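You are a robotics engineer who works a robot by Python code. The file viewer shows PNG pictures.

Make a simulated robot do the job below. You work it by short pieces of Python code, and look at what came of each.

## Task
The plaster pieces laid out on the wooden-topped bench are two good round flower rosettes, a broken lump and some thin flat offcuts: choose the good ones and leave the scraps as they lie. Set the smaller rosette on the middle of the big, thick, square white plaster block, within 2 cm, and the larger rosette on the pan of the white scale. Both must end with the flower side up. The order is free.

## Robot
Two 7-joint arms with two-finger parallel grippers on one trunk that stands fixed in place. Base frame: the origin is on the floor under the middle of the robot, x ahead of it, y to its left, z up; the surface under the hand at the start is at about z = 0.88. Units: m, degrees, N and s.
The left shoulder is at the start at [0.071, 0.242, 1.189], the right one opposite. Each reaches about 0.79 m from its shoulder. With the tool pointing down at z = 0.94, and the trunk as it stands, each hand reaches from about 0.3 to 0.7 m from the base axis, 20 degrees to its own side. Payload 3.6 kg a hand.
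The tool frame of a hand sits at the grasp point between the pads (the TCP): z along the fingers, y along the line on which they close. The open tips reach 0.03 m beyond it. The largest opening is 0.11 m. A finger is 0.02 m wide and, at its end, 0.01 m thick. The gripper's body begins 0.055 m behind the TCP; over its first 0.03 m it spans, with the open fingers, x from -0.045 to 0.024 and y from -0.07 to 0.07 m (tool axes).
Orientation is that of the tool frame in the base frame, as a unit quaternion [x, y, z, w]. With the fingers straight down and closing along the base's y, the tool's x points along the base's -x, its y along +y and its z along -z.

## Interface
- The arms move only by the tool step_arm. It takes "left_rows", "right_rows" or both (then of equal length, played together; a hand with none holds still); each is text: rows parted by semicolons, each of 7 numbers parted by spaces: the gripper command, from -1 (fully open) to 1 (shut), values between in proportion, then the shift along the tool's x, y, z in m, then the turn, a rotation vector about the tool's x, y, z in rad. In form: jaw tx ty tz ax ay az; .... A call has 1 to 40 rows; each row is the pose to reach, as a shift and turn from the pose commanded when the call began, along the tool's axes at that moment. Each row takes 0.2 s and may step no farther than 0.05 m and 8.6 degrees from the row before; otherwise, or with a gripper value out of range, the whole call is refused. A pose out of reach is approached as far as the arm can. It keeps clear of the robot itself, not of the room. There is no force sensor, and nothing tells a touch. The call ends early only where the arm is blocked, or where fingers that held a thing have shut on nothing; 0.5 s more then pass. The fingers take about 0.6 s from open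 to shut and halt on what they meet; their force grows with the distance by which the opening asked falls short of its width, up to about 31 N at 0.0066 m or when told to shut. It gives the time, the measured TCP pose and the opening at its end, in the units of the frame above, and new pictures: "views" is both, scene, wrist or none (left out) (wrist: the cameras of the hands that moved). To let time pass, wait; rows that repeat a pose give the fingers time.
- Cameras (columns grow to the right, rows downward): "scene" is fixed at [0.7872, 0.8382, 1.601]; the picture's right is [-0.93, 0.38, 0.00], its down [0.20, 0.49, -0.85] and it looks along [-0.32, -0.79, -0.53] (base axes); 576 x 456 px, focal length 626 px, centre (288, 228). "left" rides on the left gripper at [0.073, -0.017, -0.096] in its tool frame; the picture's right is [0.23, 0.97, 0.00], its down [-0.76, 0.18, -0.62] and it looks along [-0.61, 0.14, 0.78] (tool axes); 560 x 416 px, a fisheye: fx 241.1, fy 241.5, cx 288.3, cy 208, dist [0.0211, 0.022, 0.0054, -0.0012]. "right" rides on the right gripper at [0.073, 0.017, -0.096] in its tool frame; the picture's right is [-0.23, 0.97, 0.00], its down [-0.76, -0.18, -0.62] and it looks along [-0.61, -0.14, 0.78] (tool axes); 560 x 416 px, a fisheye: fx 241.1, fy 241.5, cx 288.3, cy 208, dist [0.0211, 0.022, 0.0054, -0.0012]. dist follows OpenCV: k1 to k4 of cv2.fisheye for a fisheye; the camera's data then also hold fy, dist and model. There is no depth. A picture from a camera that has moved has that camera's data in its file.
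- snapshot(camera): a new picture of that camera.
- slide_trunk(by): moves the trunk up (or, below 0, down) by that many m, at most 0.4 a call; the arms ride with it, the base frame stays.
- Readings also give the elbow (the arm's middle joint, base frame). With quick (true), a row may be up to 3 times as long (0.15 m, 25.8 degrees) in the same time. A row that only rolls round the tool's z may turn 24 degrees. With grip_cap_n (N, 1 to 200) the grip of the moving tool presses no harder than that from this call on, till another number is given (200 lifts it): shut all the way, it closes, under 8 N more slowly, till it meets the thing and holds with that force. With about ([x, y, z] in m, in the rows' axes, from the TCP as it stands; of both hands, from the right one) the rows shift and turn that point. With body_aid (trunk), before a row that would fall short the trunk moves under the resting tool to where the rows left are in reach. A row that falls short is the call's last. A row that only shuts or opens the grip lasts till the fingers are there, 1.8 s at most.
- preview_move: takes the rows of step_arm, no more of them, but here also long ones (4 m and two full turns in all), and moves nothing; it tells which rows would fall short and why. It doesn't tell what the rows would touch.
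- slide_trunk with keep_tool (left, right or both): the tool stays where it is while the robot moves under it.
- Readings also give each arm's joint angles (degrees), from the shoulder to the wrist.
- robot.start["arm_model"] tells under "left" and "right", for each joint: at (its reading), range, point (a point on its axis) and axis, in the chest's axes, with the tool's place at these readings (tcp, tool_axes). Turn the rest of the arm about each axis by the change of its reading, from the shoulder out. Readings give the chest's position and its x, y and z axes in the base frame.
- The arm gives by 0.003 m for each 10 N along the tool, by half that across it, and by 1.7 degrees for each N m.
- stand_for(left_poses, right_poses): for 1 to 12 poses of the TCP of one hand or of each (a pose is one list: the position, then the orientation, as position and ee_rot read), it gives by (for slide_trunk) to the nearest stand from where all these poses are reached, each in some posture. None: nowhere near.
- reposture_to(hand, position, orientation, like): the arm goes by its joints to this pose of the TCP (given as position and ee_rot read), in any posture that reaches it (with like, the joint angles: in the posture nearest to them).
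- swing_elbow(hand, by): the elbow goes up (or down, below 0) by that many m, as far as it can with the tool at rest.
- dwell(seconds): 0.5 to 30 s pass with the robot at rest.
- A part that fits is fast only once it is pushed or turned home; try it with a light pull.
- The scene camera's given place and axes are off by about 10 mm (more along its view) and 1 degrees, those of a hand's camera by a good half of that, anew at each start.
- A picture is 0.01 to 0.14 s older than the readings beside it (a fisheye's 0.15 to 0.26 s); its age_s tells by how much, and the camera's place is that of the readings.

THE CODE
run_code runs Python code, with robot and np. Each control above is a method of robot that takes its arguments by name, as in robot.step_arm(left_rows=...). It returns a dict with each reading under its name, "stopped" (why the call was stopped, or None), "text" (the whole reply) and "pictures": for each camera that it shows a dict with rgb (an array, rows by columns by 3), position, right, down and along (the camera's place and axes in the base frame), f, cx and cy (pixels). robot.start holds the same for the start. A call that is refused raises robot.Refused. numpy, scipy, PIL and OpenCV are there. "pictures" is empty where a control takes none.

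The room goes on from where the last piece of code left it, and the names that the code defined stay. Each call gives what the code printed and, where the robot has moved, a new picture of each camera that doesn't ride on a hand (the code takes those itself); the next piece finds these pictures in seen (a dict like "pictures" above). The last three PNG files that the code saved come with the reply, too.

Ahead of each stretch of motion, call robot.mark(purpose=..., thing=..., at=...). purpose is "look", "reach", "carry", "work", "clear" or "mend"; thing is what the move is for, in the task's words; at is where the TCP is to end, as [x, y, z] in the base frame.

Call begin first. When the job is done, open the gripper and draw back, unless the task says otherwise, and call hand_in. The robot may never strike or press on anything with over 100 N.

Request:
begin()

```text
The code runs in /workdir/runs/start0.
clock: 0.0
left_position: [0.4644, 0.0305, 1.194]
left_ee_rot: [0.0, 1.0, 0.0, 0.0]
left_opening: 0.11
left_joint angles: [130.7, 13.7, -98.6, 83.7, -96.4, 114.2, -149.2]
left_elbow: [0.3355, 0.2878, 1.353]
right_position: [0.419, -0.3502, 1.1921]
right_ee_rot: [0.0, 1.0, 0.0, 0.001]
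right_opening: 0.1097
right_joint angles: [140.0, 64.6, -105.7, 105.3, 163.9, -135.7, 92.5]
right_elbow: [0.1961, -0.512, 1.2894]
trunk travel left (down, up): [-0.304, 0.459]
chest position: [0.0518, -0.0006, 1.191]
chest axes: [[0.9896, 0.0, -0.144], [0.0, 1.0, 0.0002], [0.144, -0.0002, 0.9896]]
at 0 s; pictures: scene
```

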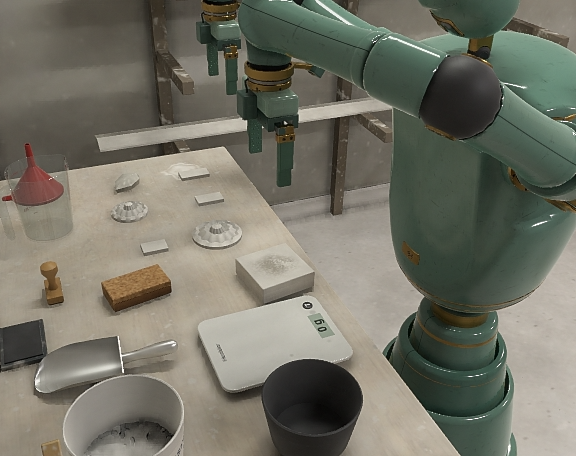

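```python
from PIL import Image
import cv2, json
print(robot.start.keys())
P={}
for c in ['scene','left','right']:
    r=robot.snapshot(camera=c)
    p=r['pictures'][c]; P[c]=p
    print(c,{k:v for k,v in p.items() if k!='rgb'})
Image.fromarray(P['scene']['rgb']).resize((1728,1368),Image.LANCZOS).save('scene.png')
Image.fromarray(P['left']['rgb']).resize((1400,1040),Image.LANCZOS).save('left.png')
Image.fromarray(P['right']['rgb']).resize((1400,1040),Image.LANCZOS).save('right.png')
print(robot.start['arm_model'])
```

```text
dict_keys(['stopped', 'text', 'clock', 'left_position', 'left_ee_rot', 'left_opening', 'left_joint angles', 'left_elbow', 'right_position', 'right_ee_rot', 'right_opening', 'right_joint angles', 'right_elbow', 'trunk travel left (down, up)', 'chest position', 'chest axes', 'pictures', 'arm_model'])
scene {'position': array([0.7872, 0.8382, 1.601 ]), 'right': array([-0.927 ,  0.3751,  0.    ]), 'down': array([ 0.1995,  0.4931, -0.8468]), 'along': array([-0.3176, -0.785 , -0.5319]), 'f': 626.4, 'cx': 288.0, 'cy': 228.0, 'age_s': 0.114}
left {'position': array([0.3907, 0.0121, 1.289 ]), 'right': array([-2.266e-01,  9.740e-01,  8.000e-04]), 'down': array([0.7619, 0.1768, 0.6231]), 'along': array([ 0.6067,  0.1418, -0.7821]), 'f': 241.1, 'cx': 288.3, 'cy': 208.0, 'fy': 241.5, 'dist': array([ 0.0211,  0.022 ,  0.0054, -0.0012]), 'model': 'fisheye', 'age_s': 0.218}
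right {'position': array([ 0.3454, -0.333 ,  1.2886]), 'right': array([2.274e-01, 9.738e-01, 4.000e-04]), 'down': array([ 0.7605, -0.1779,  0.6245]), 'along': array([ 0.6082, -0.1417, -0.781 ]), 'f': 241.1, 'cx': 288.3, 'cy': 208.0, 'fy': 241.5, 'dist': array([ 0.0211,  0.022 ,  0.0054, -0.0012]), 'model': 'fisheye', 'age_s': 0.169}
{'left': {'at': [130.75, 13.69, -98.6, 83.71, -96.37, 114.18, -149.19], 'range': [[-66.0, 170.0], [-23.0, 147.0], [-147.0, 147.0], [2.0, 144.0], [-164.0, 164.0], [-164.0, 164.0], [-172.0, 172.0]], 'point': [[0.0194, 0.1739, 0.0002], [0.0194, 0.2419, 0.0002], [0.0882, 0.2641, 0.0595], [0.2569, 0.2878, 0.1993], [0.31, 0.2121, 0.2276], [0.3793, 0.0302, 0.249], [0.3872, 0.0302, 0.1946]], 'axis': [[0.0, -1.0, 0.0002], [-0.6531, 0.0001, 0.7573], [-0.7357, -0.2368, -0.6345], [0.619, 0.1451, -0.7719], [-0.3539, 0.9289, -0.1091], [0.3669, 0.7438, 0.5586], [-0.1438, 0.0001, 0.9896]], 'slides': [False, False, False, False, False, False, False], 'tcp': [0.4066, 0.0301, 0.061], 'tool_axes': [[-0.9896, -0.0001, -0.1438], [-0.0001, 1.0, -0.0002], [0.1438, -0.0001, -0.9896]]}, 'right': {'at': [140.04, 64.61, -105.71, 105.31, 163.86, -135.75, 92.51], 'range': [[-66.0, 170.0], [-23.0, 147.0], [-147.0, 147.0], [2.0, 144.0], [-164.0, 164.0], [-164.0, 164.0], [-172.0, 172.0]], 'point': [[0.0193, -0.1735, 0.0002], [0.0193, -0.2415, 0.0002], [0.0451, -0.3261, 0.031], [0.1275, -0.5113, 0.1172], [0.2025, -0.4749, 0.1661], [0.333, -0.3502, 0.2422], [0.341, -0.3502, 0.1878]], 'axis': [[0.0, -1.0, 0.0002], [0.7668, -0.0001, -0.6419], [0.2752, -0.9034, 0.3289], [-0.5812, 0.1162, 0.8054], [0.666, 0.6367, 0.3887], [0.9291, 0.0383, -0.3679], [0.1467, -0.0002, -0.9892]], 'slides': [False, False, False, False, False, False, False], 'tcp': [0.3608, -0.3502, 0.0543], 'tool_axes':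 [[-0.9892, -0.0005, -0.1467], [-0.0005, 1.0, -0.0003], [0.1467, -0.0002, -0.9892]]}}
at 0 s; pictures: scene.png, left.png, right.png
```

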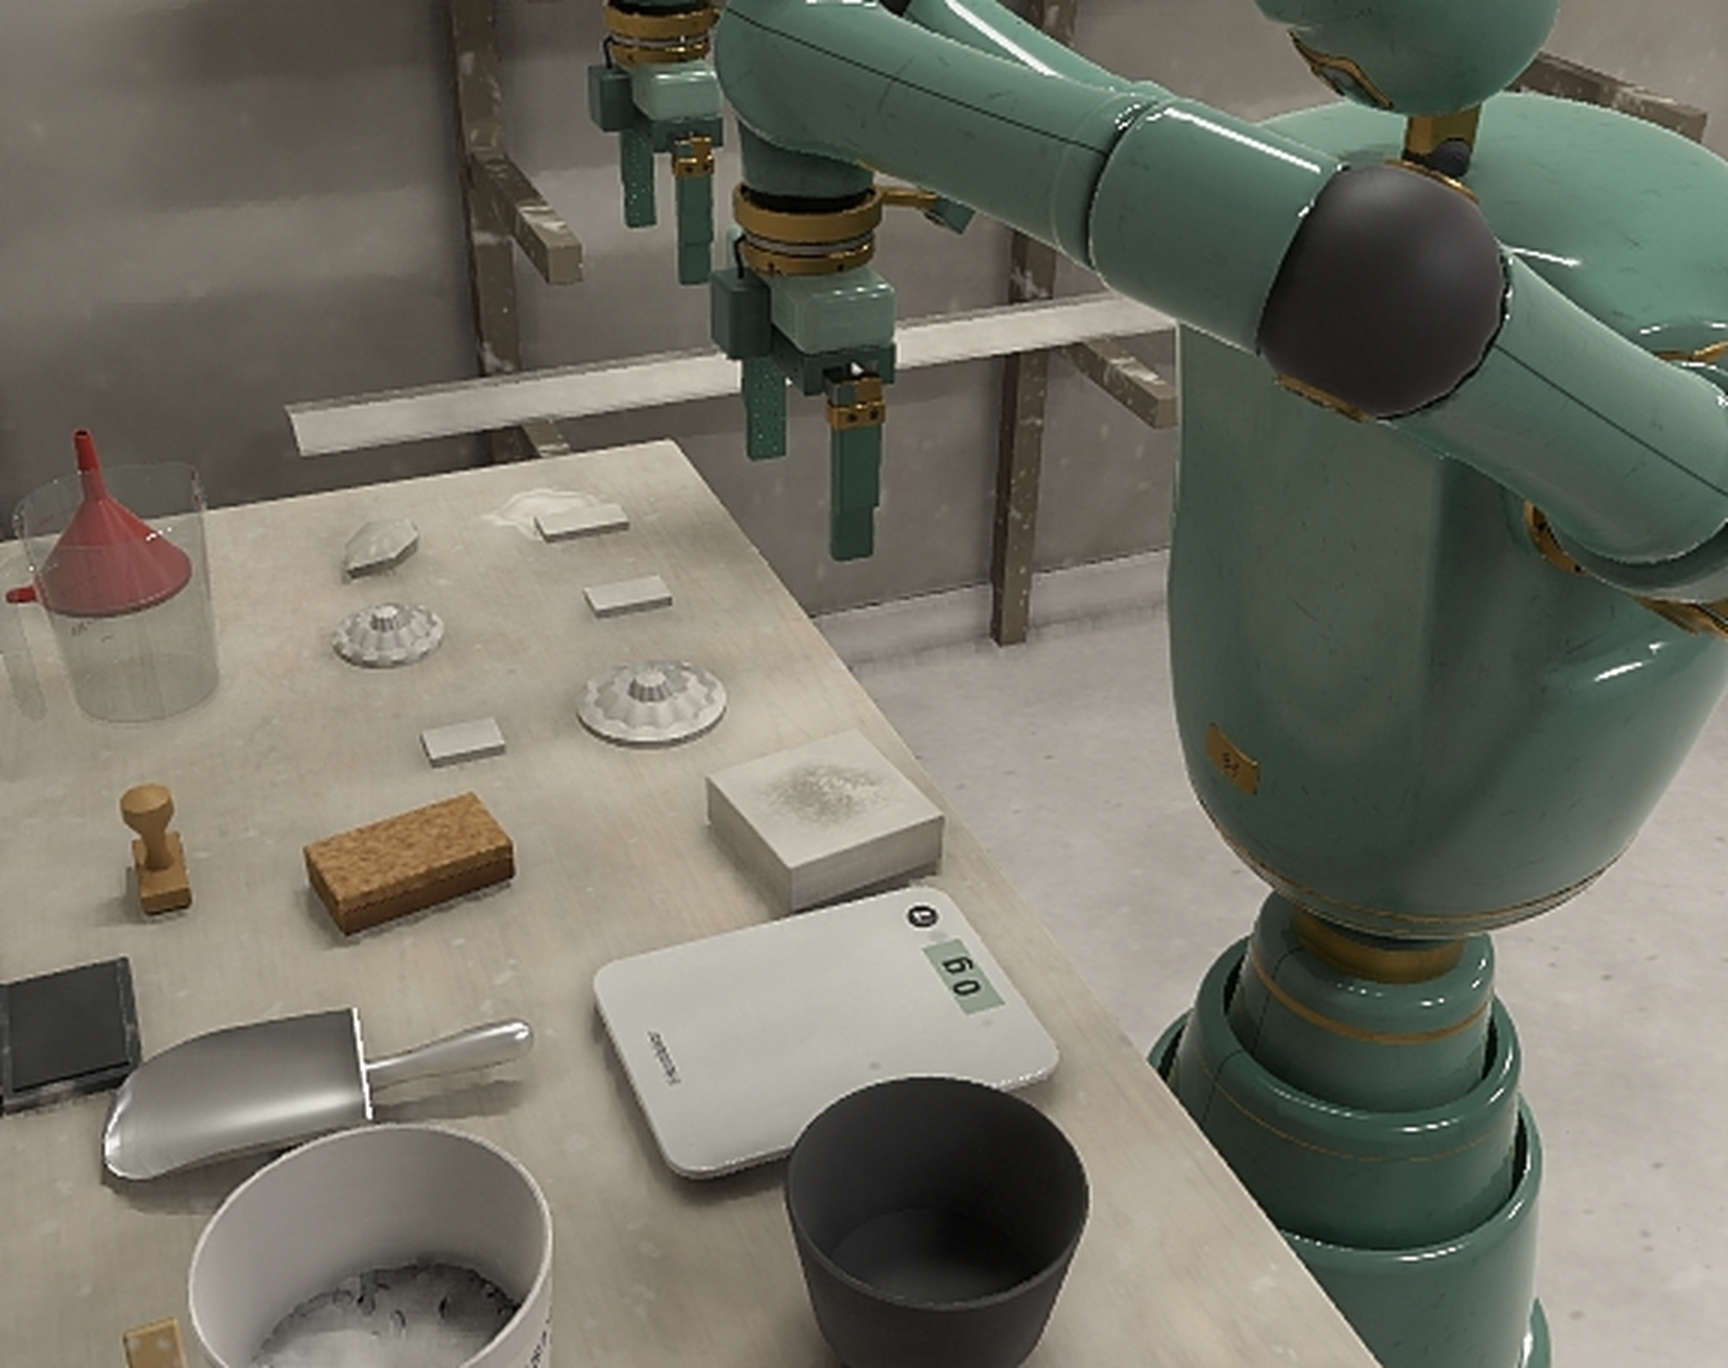

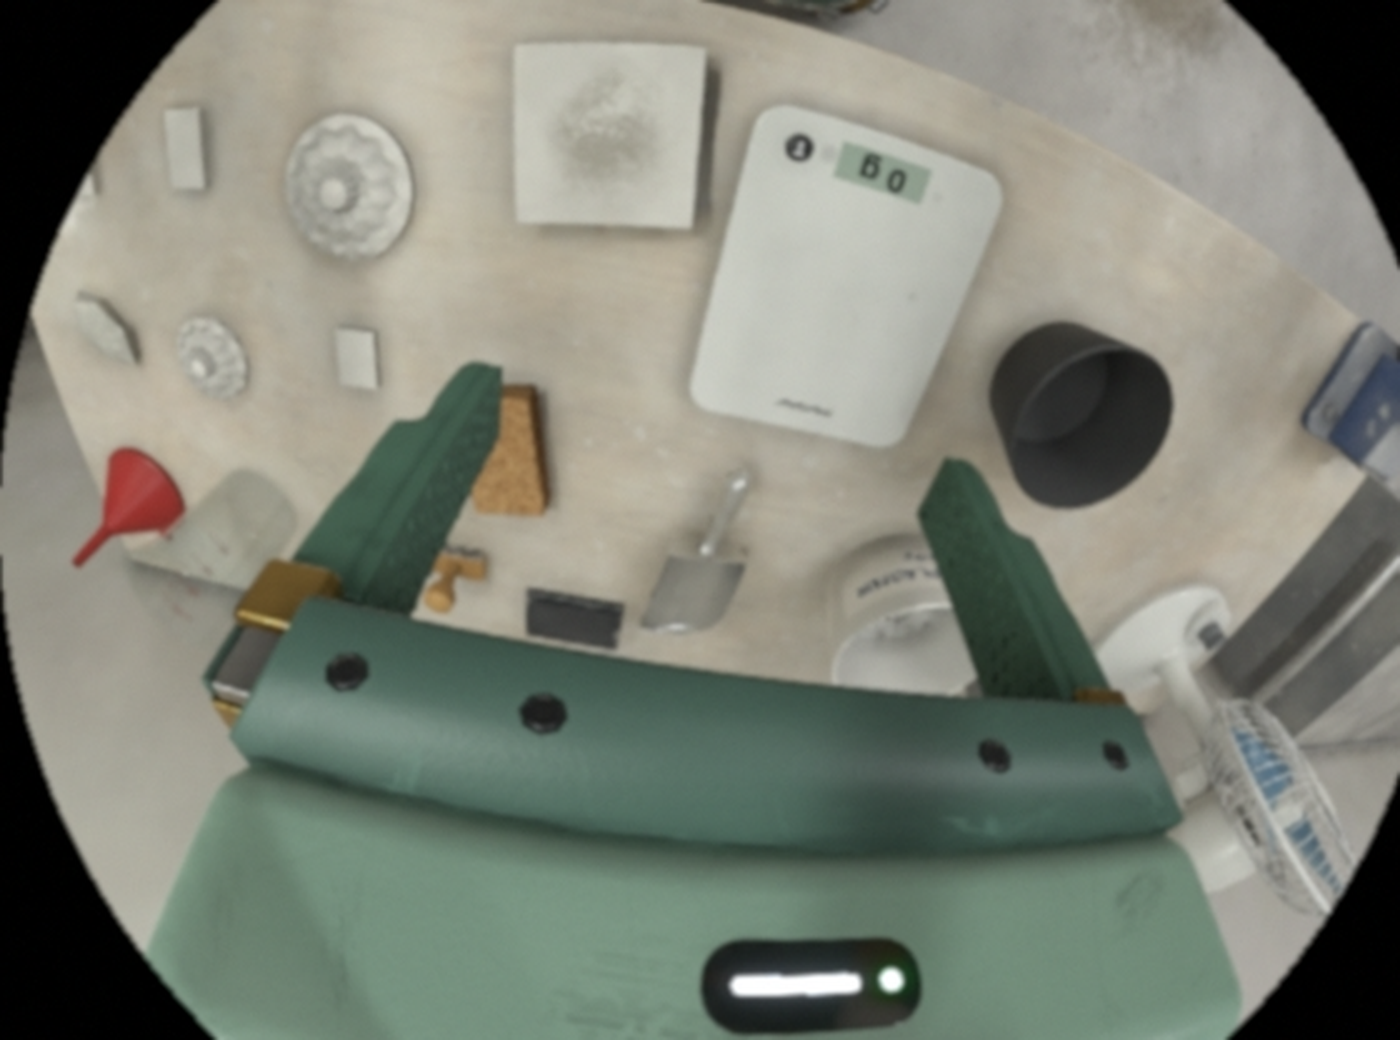

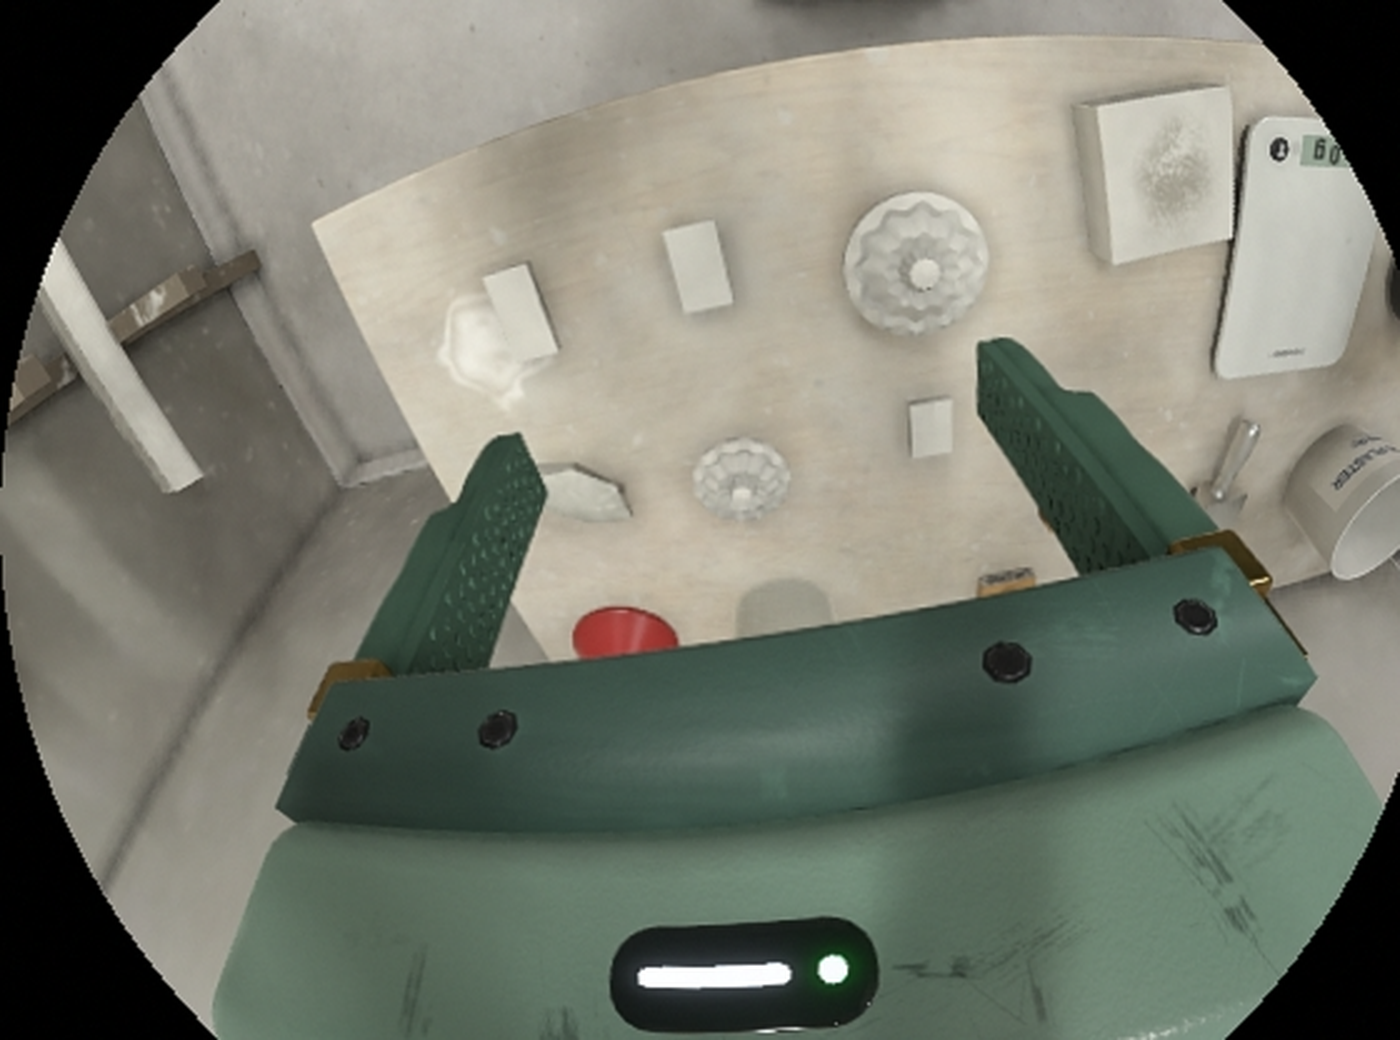

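```python
from scipy.spatial.transform import Rotation as R
from scipy.optimize import least_squares
from PIL import ImageDraw
def ray(p,u,v):
    if p.get('model')=='fisheye':
        K=np.array([[p['f'],0,p['cx']],[0,p['fy'],p['cy']],[0,0,1]])
        x=(u-p['cx'])/p['f']; y=(v-p['cy'])/p['fy']; td=np.hypot(x,y); t=td;k=p['dist']
        for i in range(20):
            t=td/(1+k[0]*t**2+k[1]*t**4+k[2]*t**6+k[3]*t**8)
        d=np.array([x/td*np.sin(t),y/td*np.sin(t),np.cos(t)])
    else:
        d=np.array([(u-p['cx'])/p['f'],(v-p['cy'])/p['f'],1]); d/=np.linalg.norm(d)
    return d[0]*p['right']+d[1]*p['down']+d[2]*p['along']
def proj(p,X):
    X=np.array(X,float); d=X-p['position']; c=np.array([d@p['right'],d@p['down'],d@p['along']])
    if p.get('model')=='fisheye':
        r=np.hypot(c[0],c[1]); t=np.arctan2(r,c[2]);k=p['dist']
        td=t*(1+k[0]*t**2+k[1]*t**4+k[2]*t**6+k[3]*t**8)
        return np.array([p['cx']+p['f']*td*c[0]/r,p['cy']+p['fy']*td*c[1]/r]).T
    return np.array([p['cx']+p['f']*c[0]/c[2],p['cy']+p['f']*c[1]/c[2]]).T
def onz(p,u,v,z):
    d=ray(p,u,v); return p['position']+d*(z-p['position'][2])/d[2]
def tri(obs):
    A=np.zeros((3,3));b=np.zeros(3)
    for p,u,v in obs:
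        d=ray(p,u,v);M=np.eye(3)-np.outer(d,d);A+=M;b+=M@p['position']
    X=np.linalg.solve(A,b)
    return X,[np.round(proj(p,X)-[u,v],1) for p,u,v in obs]
def crop(p,box,s,name,pts=None,grid=10):
    x0,y0,x1,y1=box
    im=Image.fromarray(p['rgb']).crop(box).resize(((x1-x0)*s,(y1-y0)*s),Image.BICUBIC)
    d=ImageDraw.Draw(im)
    # coordinates: pixel centre = integer index
    for x in range((x0//grid+1)*grid,x1,grid):
        X=(x-x0+.5)*s; d.line([X,0,X,8],fill='red'); d.text((X-8,10),str(x),fill='red')
    for y in range((y0//grid+1)*grid,y1,grid):
        Y=(y-y0+.5)*s; d.line([0,Y,8,Y],fill='red'); d.text((10,Y-5),str(y),fill='red')
    if pts is not None:
        for q in pts:
            X=(q[0]-x0+.5)*s;Y=(q[1]-y0+.5)*s; d.ellipse([X-1.5,Y-1.5,X+1.5,Y+1.5],fill='blue')
    im.save(name)
crop(P['scene'],(100,155,330,315),7,'a.png')
crop(P['left'],(55,5,300,175),6,'b.png')
crop(P['right'],(255,20,505,220),6,'c.png')
```

```text
at 0 s; pictures: a.png, b.png, c.png
```

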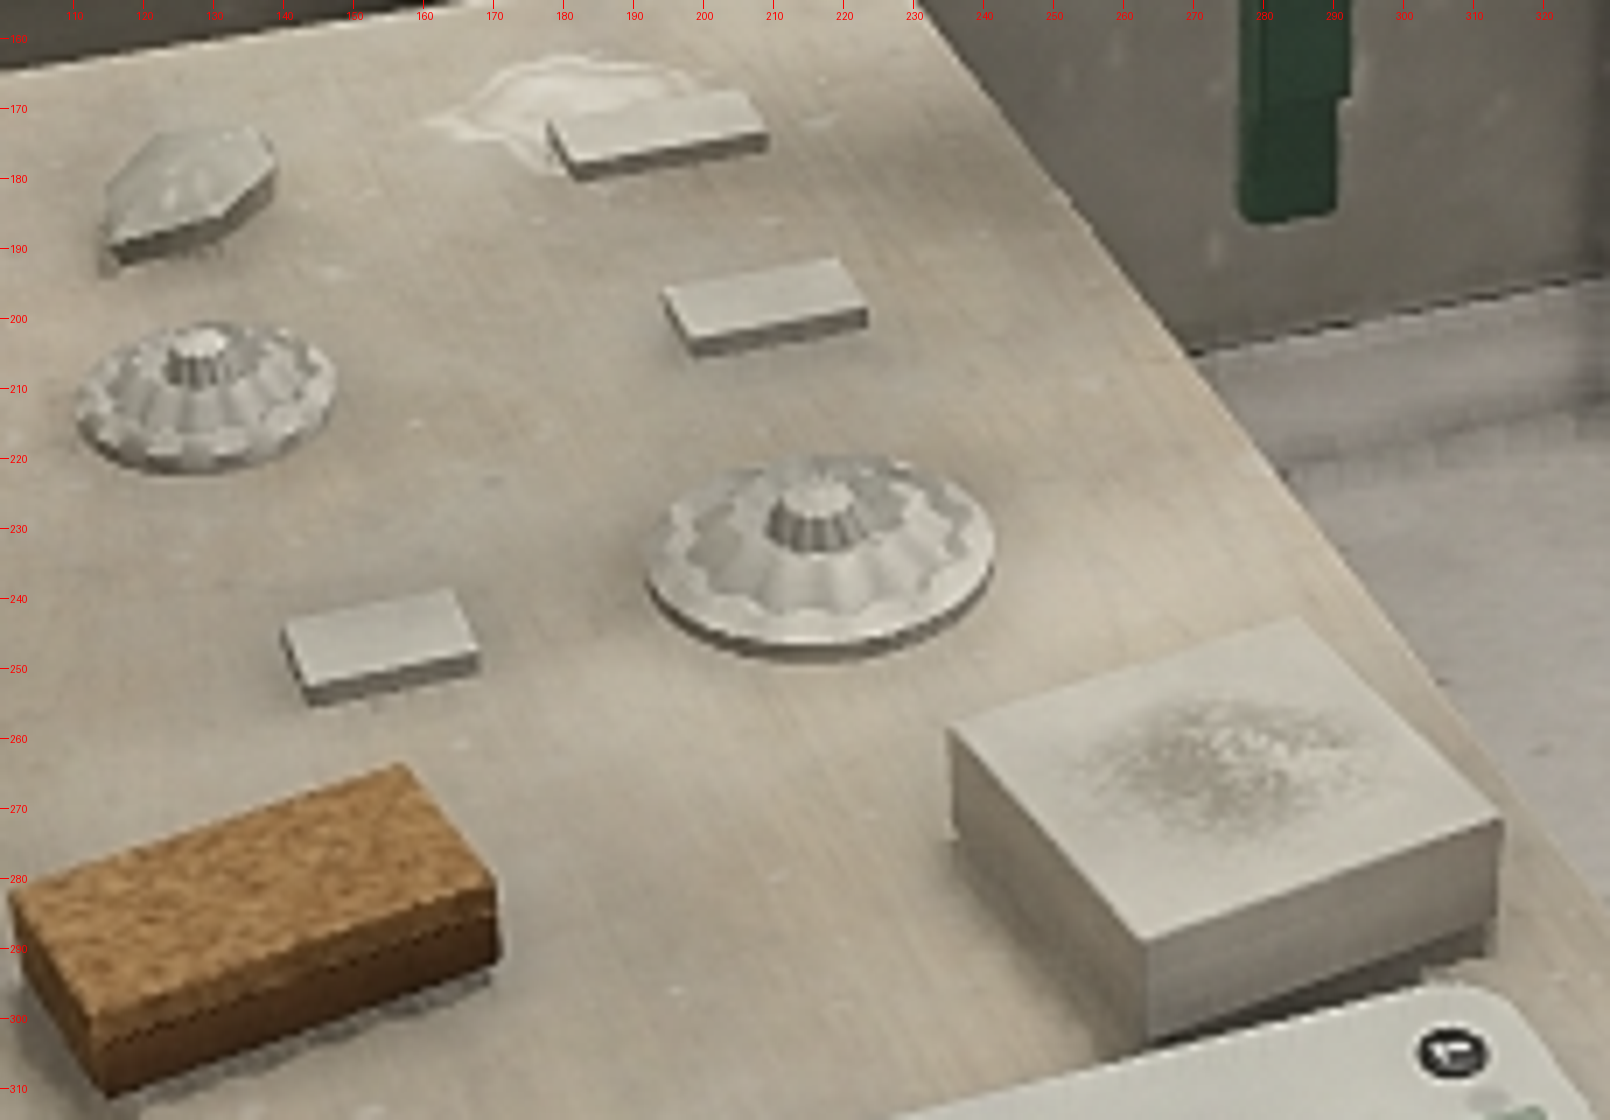

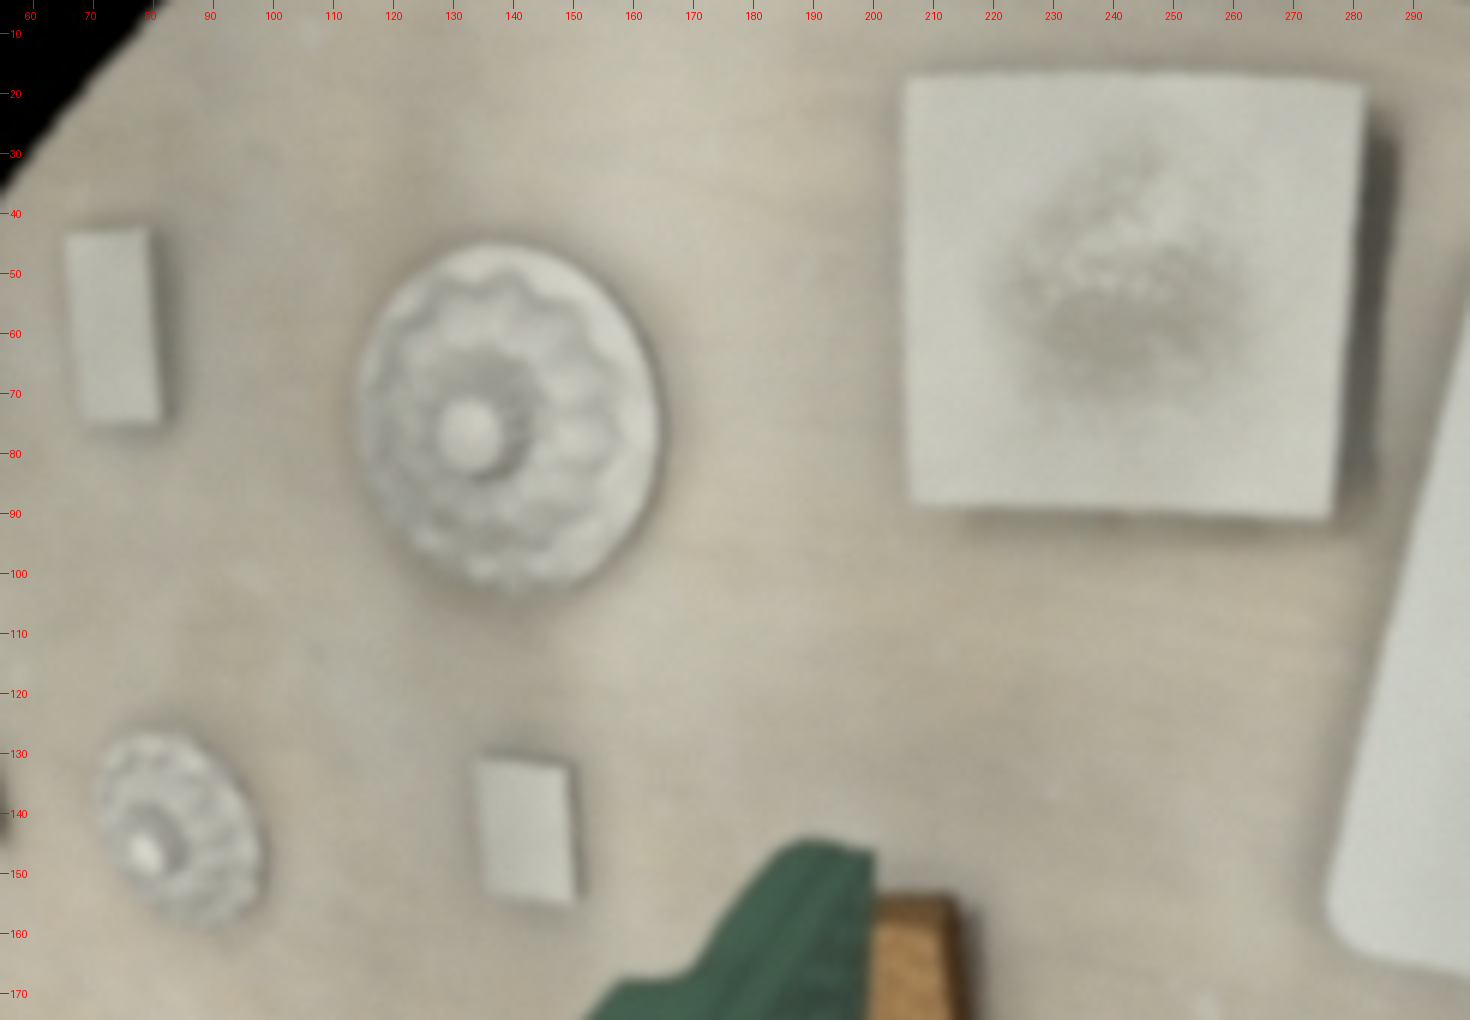

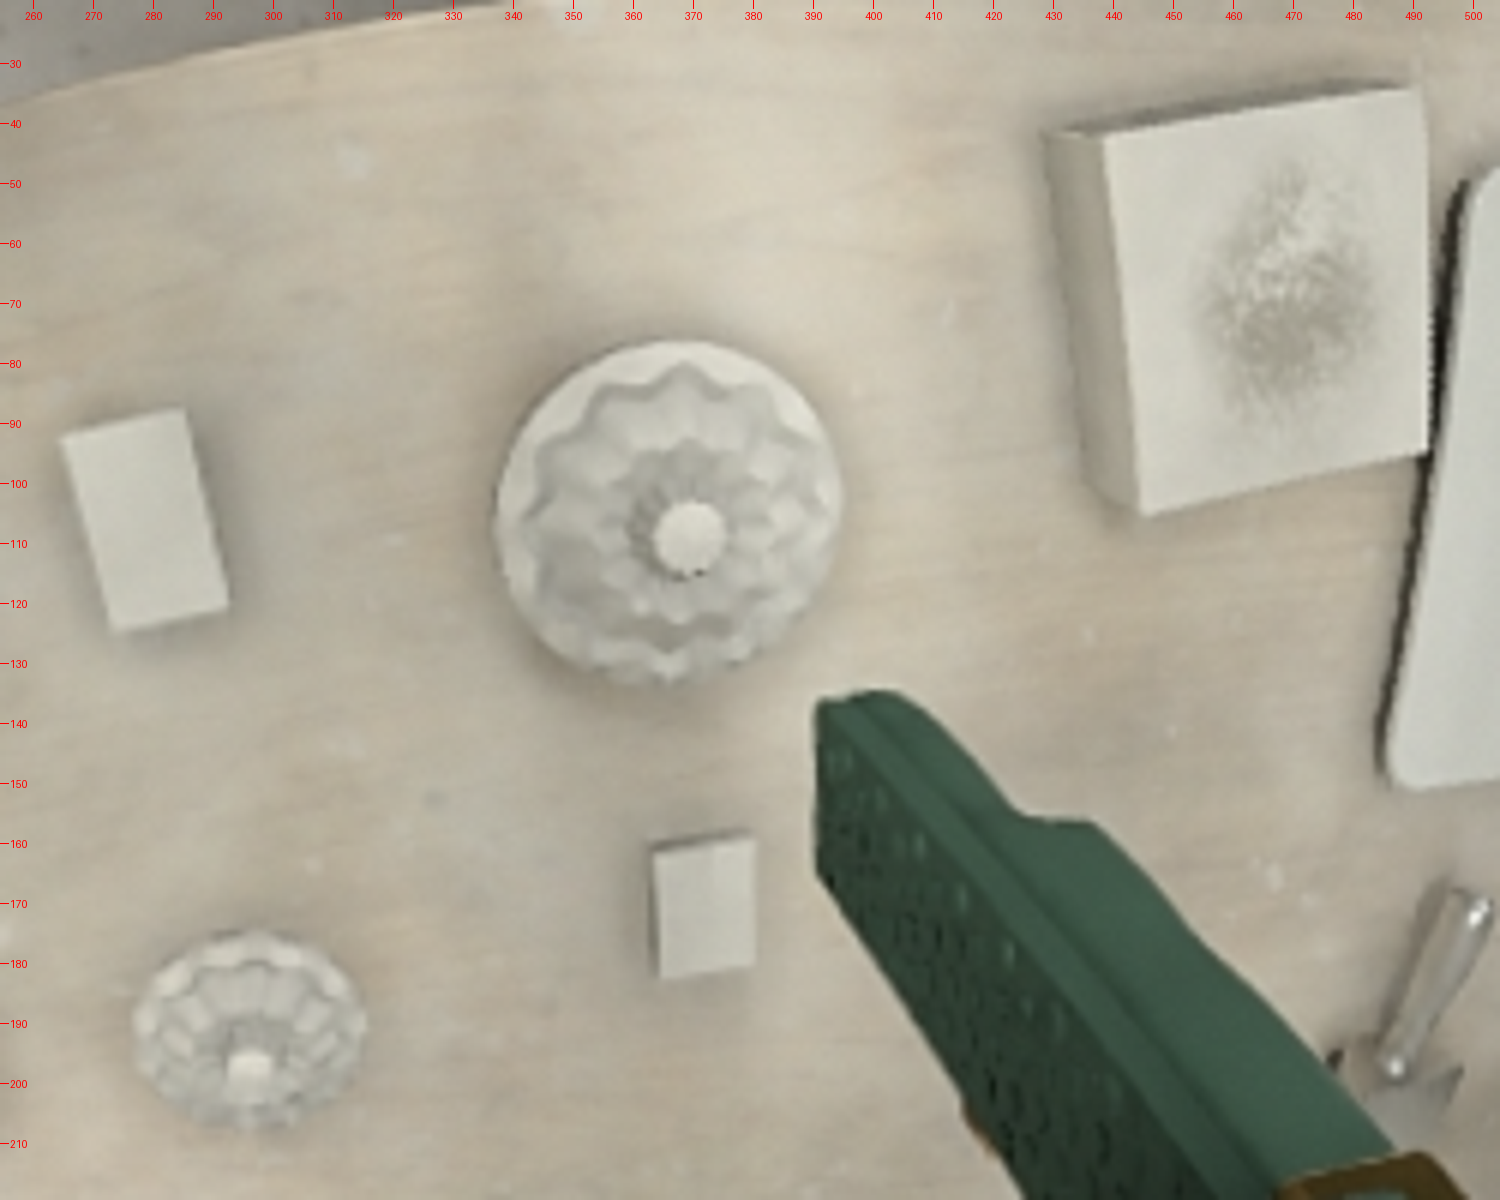

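```python
A=lambda X,Y:(100+X/7-.5,155+Y/7-.5)
B=lambda X,Y:(55+X/6-.5,5+Y/6-.5)
C=lambda X,Y:(255+X/6-.5,20+Y/6-.5)
F=lambda X,Y:(X/2.5-.5,Y/2.5-.5)
S=lambda X,Y:(X/3-.5,Y/3-.5)
pts={
'bl_nr':(A(1297,617),B(905,76),C(1104,137)),
'bl_nl':(A(1503,820),B(1366,85),C(1420,87)),
'bl_fl':(A(1146,940),B(1332,519),C(1427,452)),
'bl_fr':(A(947,725),B(910,502),C(1143,516)),
'big':(A(816,495),B(468,432),C(690,537)),
'small':(A(200,343),B(146,853),C(249,1068)),
'A_fr':(A(665,288),B(82,424),C(112,634)),
'A_nr':(A(835,258),B(65,235),C(60,438)),
'A_nl':(A(868,305),B(149,229),C(184,408)),
'A_fl':(A(694,339),B(163,424),C(229,606)),
'B_fr':(A(283,625),B(487,893),C(660,979)),
'B_nr':(A(452,590),B(476,758),C(653,853)),
'B_nl':(A(479,648),B(568,768),C(753,838)),
'B_fl':(A(307,686),B(578,905),C(755,964)),
'btn':(A(1452,1053),F(799,148),F(1279,150)),
}
cams=['scene','left','right']
for k,o in pts.items():
    X,e=tri([(P[c],*q) for c,q in zip(cams,o)])
    X2,e2=tri([(P[c],*q) for c,q in zip(cams[1:],o[1:])])
    print(k,X.round(4),e,X2.round(4))
crop(P['scene'],(190,20,320,195),7,'a.png')
crop(P['scene'],(185,280,365,410),8,'b.png')
crop(P['left'],(265,30,415,200),7,'c.png')
```

```text
bl_nr [ 0.3832 -0.1124  0.9215] [array([12.3, -1.4]), array([-2.6,  7.2]), array([-3.5,  8. ])] [ 0.3717 -0.1084  0.9261]
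bl_nl [ 0.3686 -0.0065  0.9205] [array([12.3, -2.4]), array([-3.6,  6.7]), array([-3.4,  6.8])] [ 0.3578 -0.0035  0.9247]
bl_fl [0.4749 0.0095 0.9179] [array([12.8, -0.3]), array([-2.6,  6.2]), array([-3.7,  5.9])] [0.4627 0.0114 0.9239]
bl_fr [ 0.4903 -0.0976  0.9175] [array([13.4,  0.5]), array([-1.4,  7. ]), array([-4.5,  7.4])] [ 0.4758 -0.0941  0.9253]
big [ 0.4854 -0.2352  0.9081] [array([13. ,  1.5]), array([-0.5,  6.9]), array([-4.4,  8.9])] [ 0.4701 -0.2285  0.9157]
small [ 0.643  -0.3962  0.8997] [array([11.3,  4.8]), array([1.4, 5.2]), array([-4.8,  7.9])] [ 0.6191 -0.3811  0.913 ]
A_fr [ 0.4892 -0.4009  0.8906] [array([11.8,  2.5]), array([0.8, 5.5]), array([-4.1,  9.9])] [ 0.4727 -0.3881  0.902 ]
A_nr [ 0.4297 -0.3985  0.8932] [array([12.4,  1.6]), array([0.2, 6.4]), array([-3.6, 10.6])] [ 0.4147 -0.387   0.9028]
A_nl [ 0.4291 -0.3633  0.8937] [array([12.6,  1.5]), array([-0.5,  6.7]), array([-3.5, 10.3])] [ 0.4146 -0.3538  0.901 ]
A_fl [ 0.4889 -0.3656  0.8902] [array([12. ,  2.5]), array([0.3, 5.5]), array([-4. ,  9.9])] [ 0.4729 -0.3548  0.8996]
B_fr [ 0.6461 -0.2506  0.8867] [array([12.2,  3.7]), array([1.1, 5.1]), array([-4.6,  7.5])] [ 0.6239 -0.2427  0.899 ]
B_nr [ 0.5955 -0.2501  0.8879] [array([12.4,  3.3]), array([0.5, 5.5]), array([-4.4,  7.8])] [ 0.5762 -0.2424  0.8983]
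B_nl [ 0.5951 -0.2156  0.8885] [array([12.7,  3.3]), array([-0.1,  5.8]), array([-4.3,  7.4])] [ 0.5767 -0.209   0.8973]
B_fl [ 0.6459 -0.2155  0.887 ] [array([12.4,  4. ]), array([0.3, 5.4]), array([-4.3,  7. ])] [ 0.6252 -0.2089  0.897 ]
btn [0.4124 0.0602 0.9046] [array([12.8, -2.2]), array([-3.,  6.]), array([-3.7,  5.8])] [0.4013 0.0614 0.9114]
at 0 s; pictures: a.png, b.png, c.png
```

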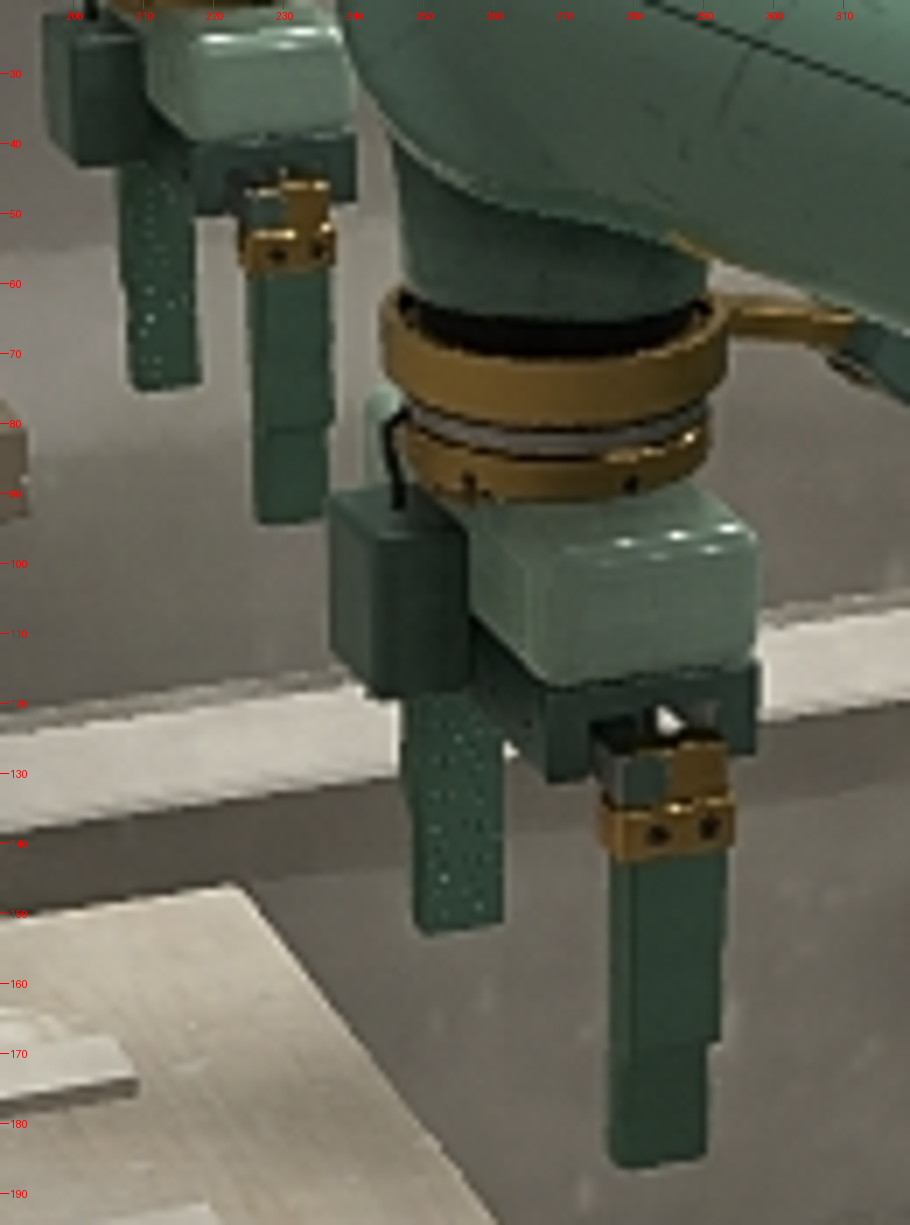

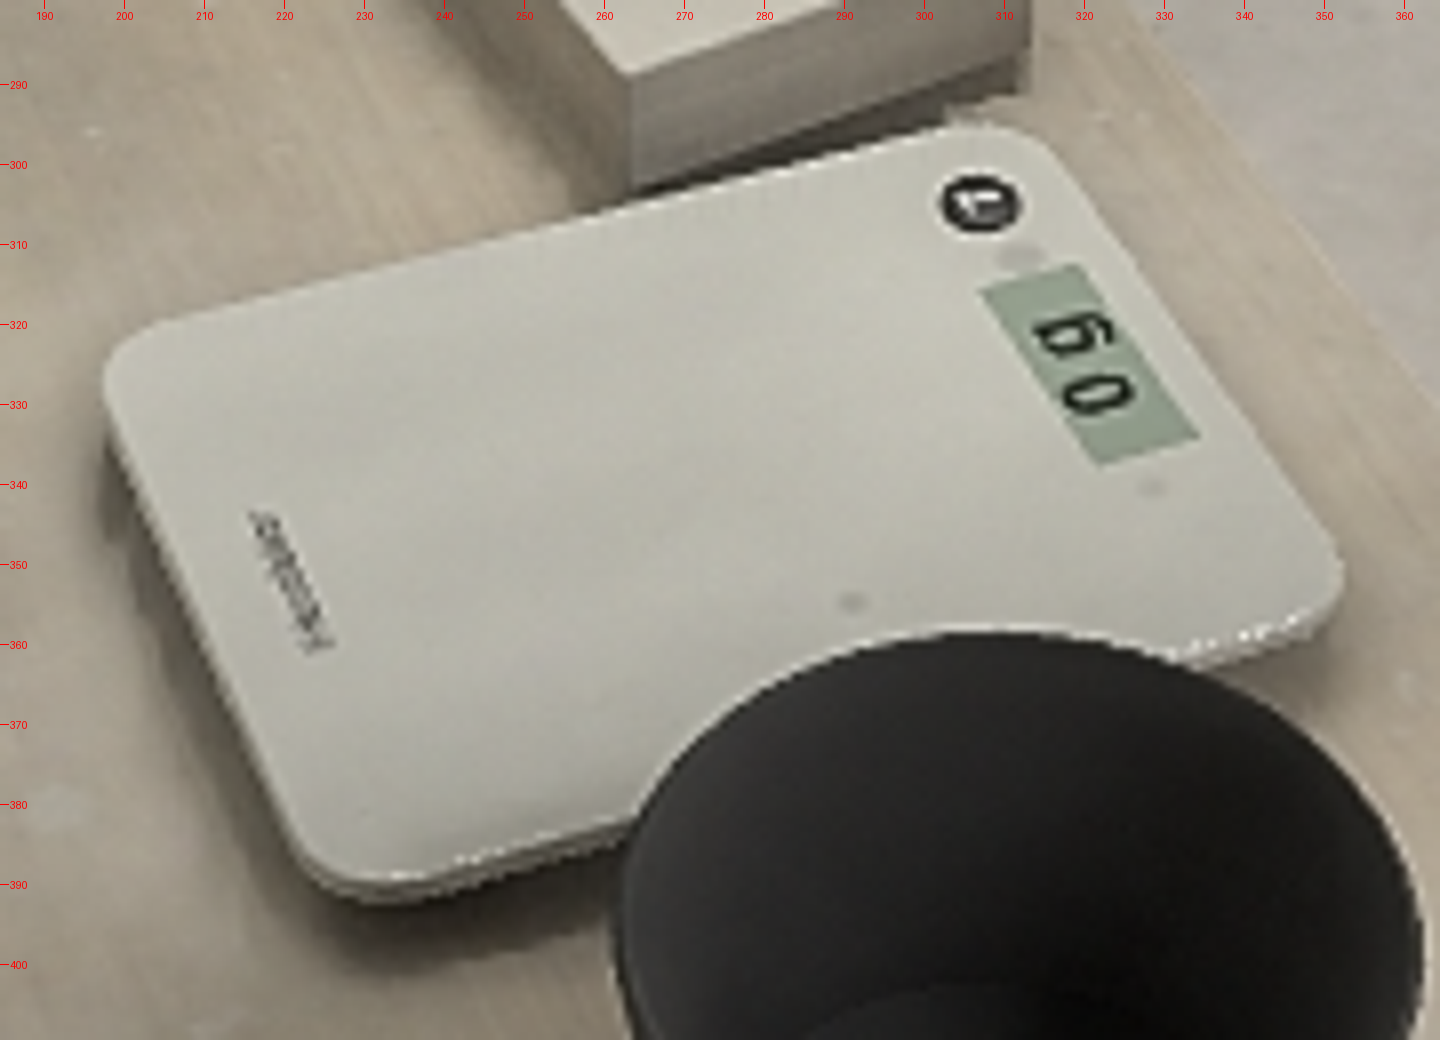

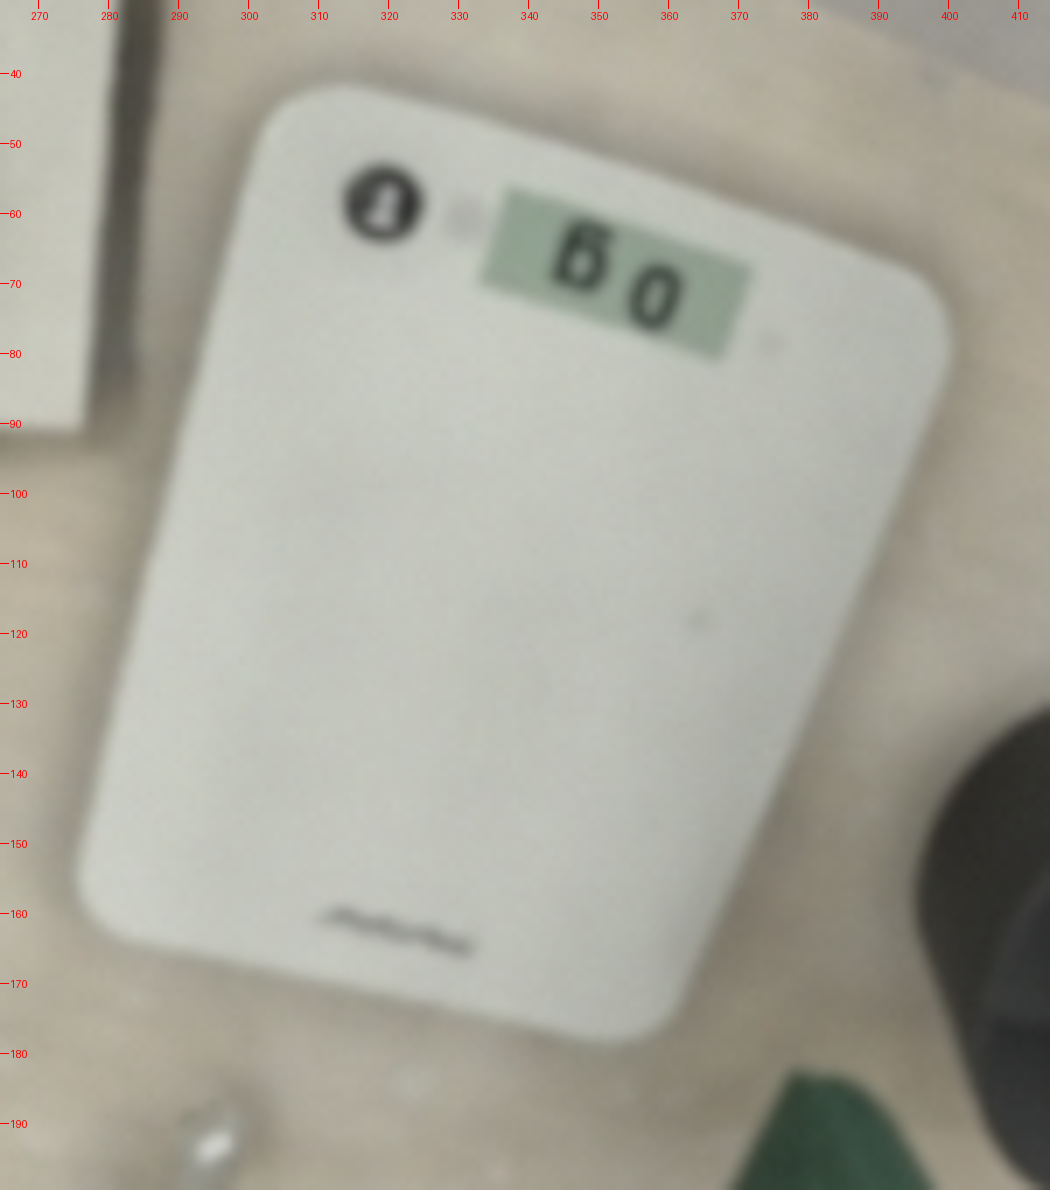

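```python
st=robot.start
def tool(st,h): return np.array(st[h+'_position']),R.from_quat(st[h+'_ee_rot']).as_matrix()
for h,n in (('left','a.png'),('right','b.png')):
    t,M=tool(st,h); o=st[h+'_opening']/2
    q=[proj(P[h],t+M@[x,s*y,.03]) for x in(-.01,.01) for s in(-1,1) for y in (o,o+.01)]
    print(h,np.round(q,1).tolist())
    crop(P[h],(160,120,430,240),6,n,q)
q=[]
for h in('left','right'):
    t,M=tool(st,h); o=st[h+'_opening']/2
    q+=[proj(P['scene'],t+M@[x,s*y,.03]) for x in(-.01,.01) for s in(-1,1) for y in (o,o+.01)]
crop(P['scene'],(190,20,320,195),7,'c.png',q)
```

```text
left [[200.6, 174.9], [185.7, 172.4], [365.3, 206.3], [377.8, 208.9], [201.7, 146.1], [185.7, 143.5], [377.5, 182.3], [390.4, 185.6]]
right [[213.4, 204.3], [200.9, 206.9], [376.7, 172.9], [391.5, 170.3], [201.4, 180.2], [188.4, 183.6], [375.7, 144.1], [391.4, 141.6]]
at 0 s; pictures: a.png, b.png, c.png
```

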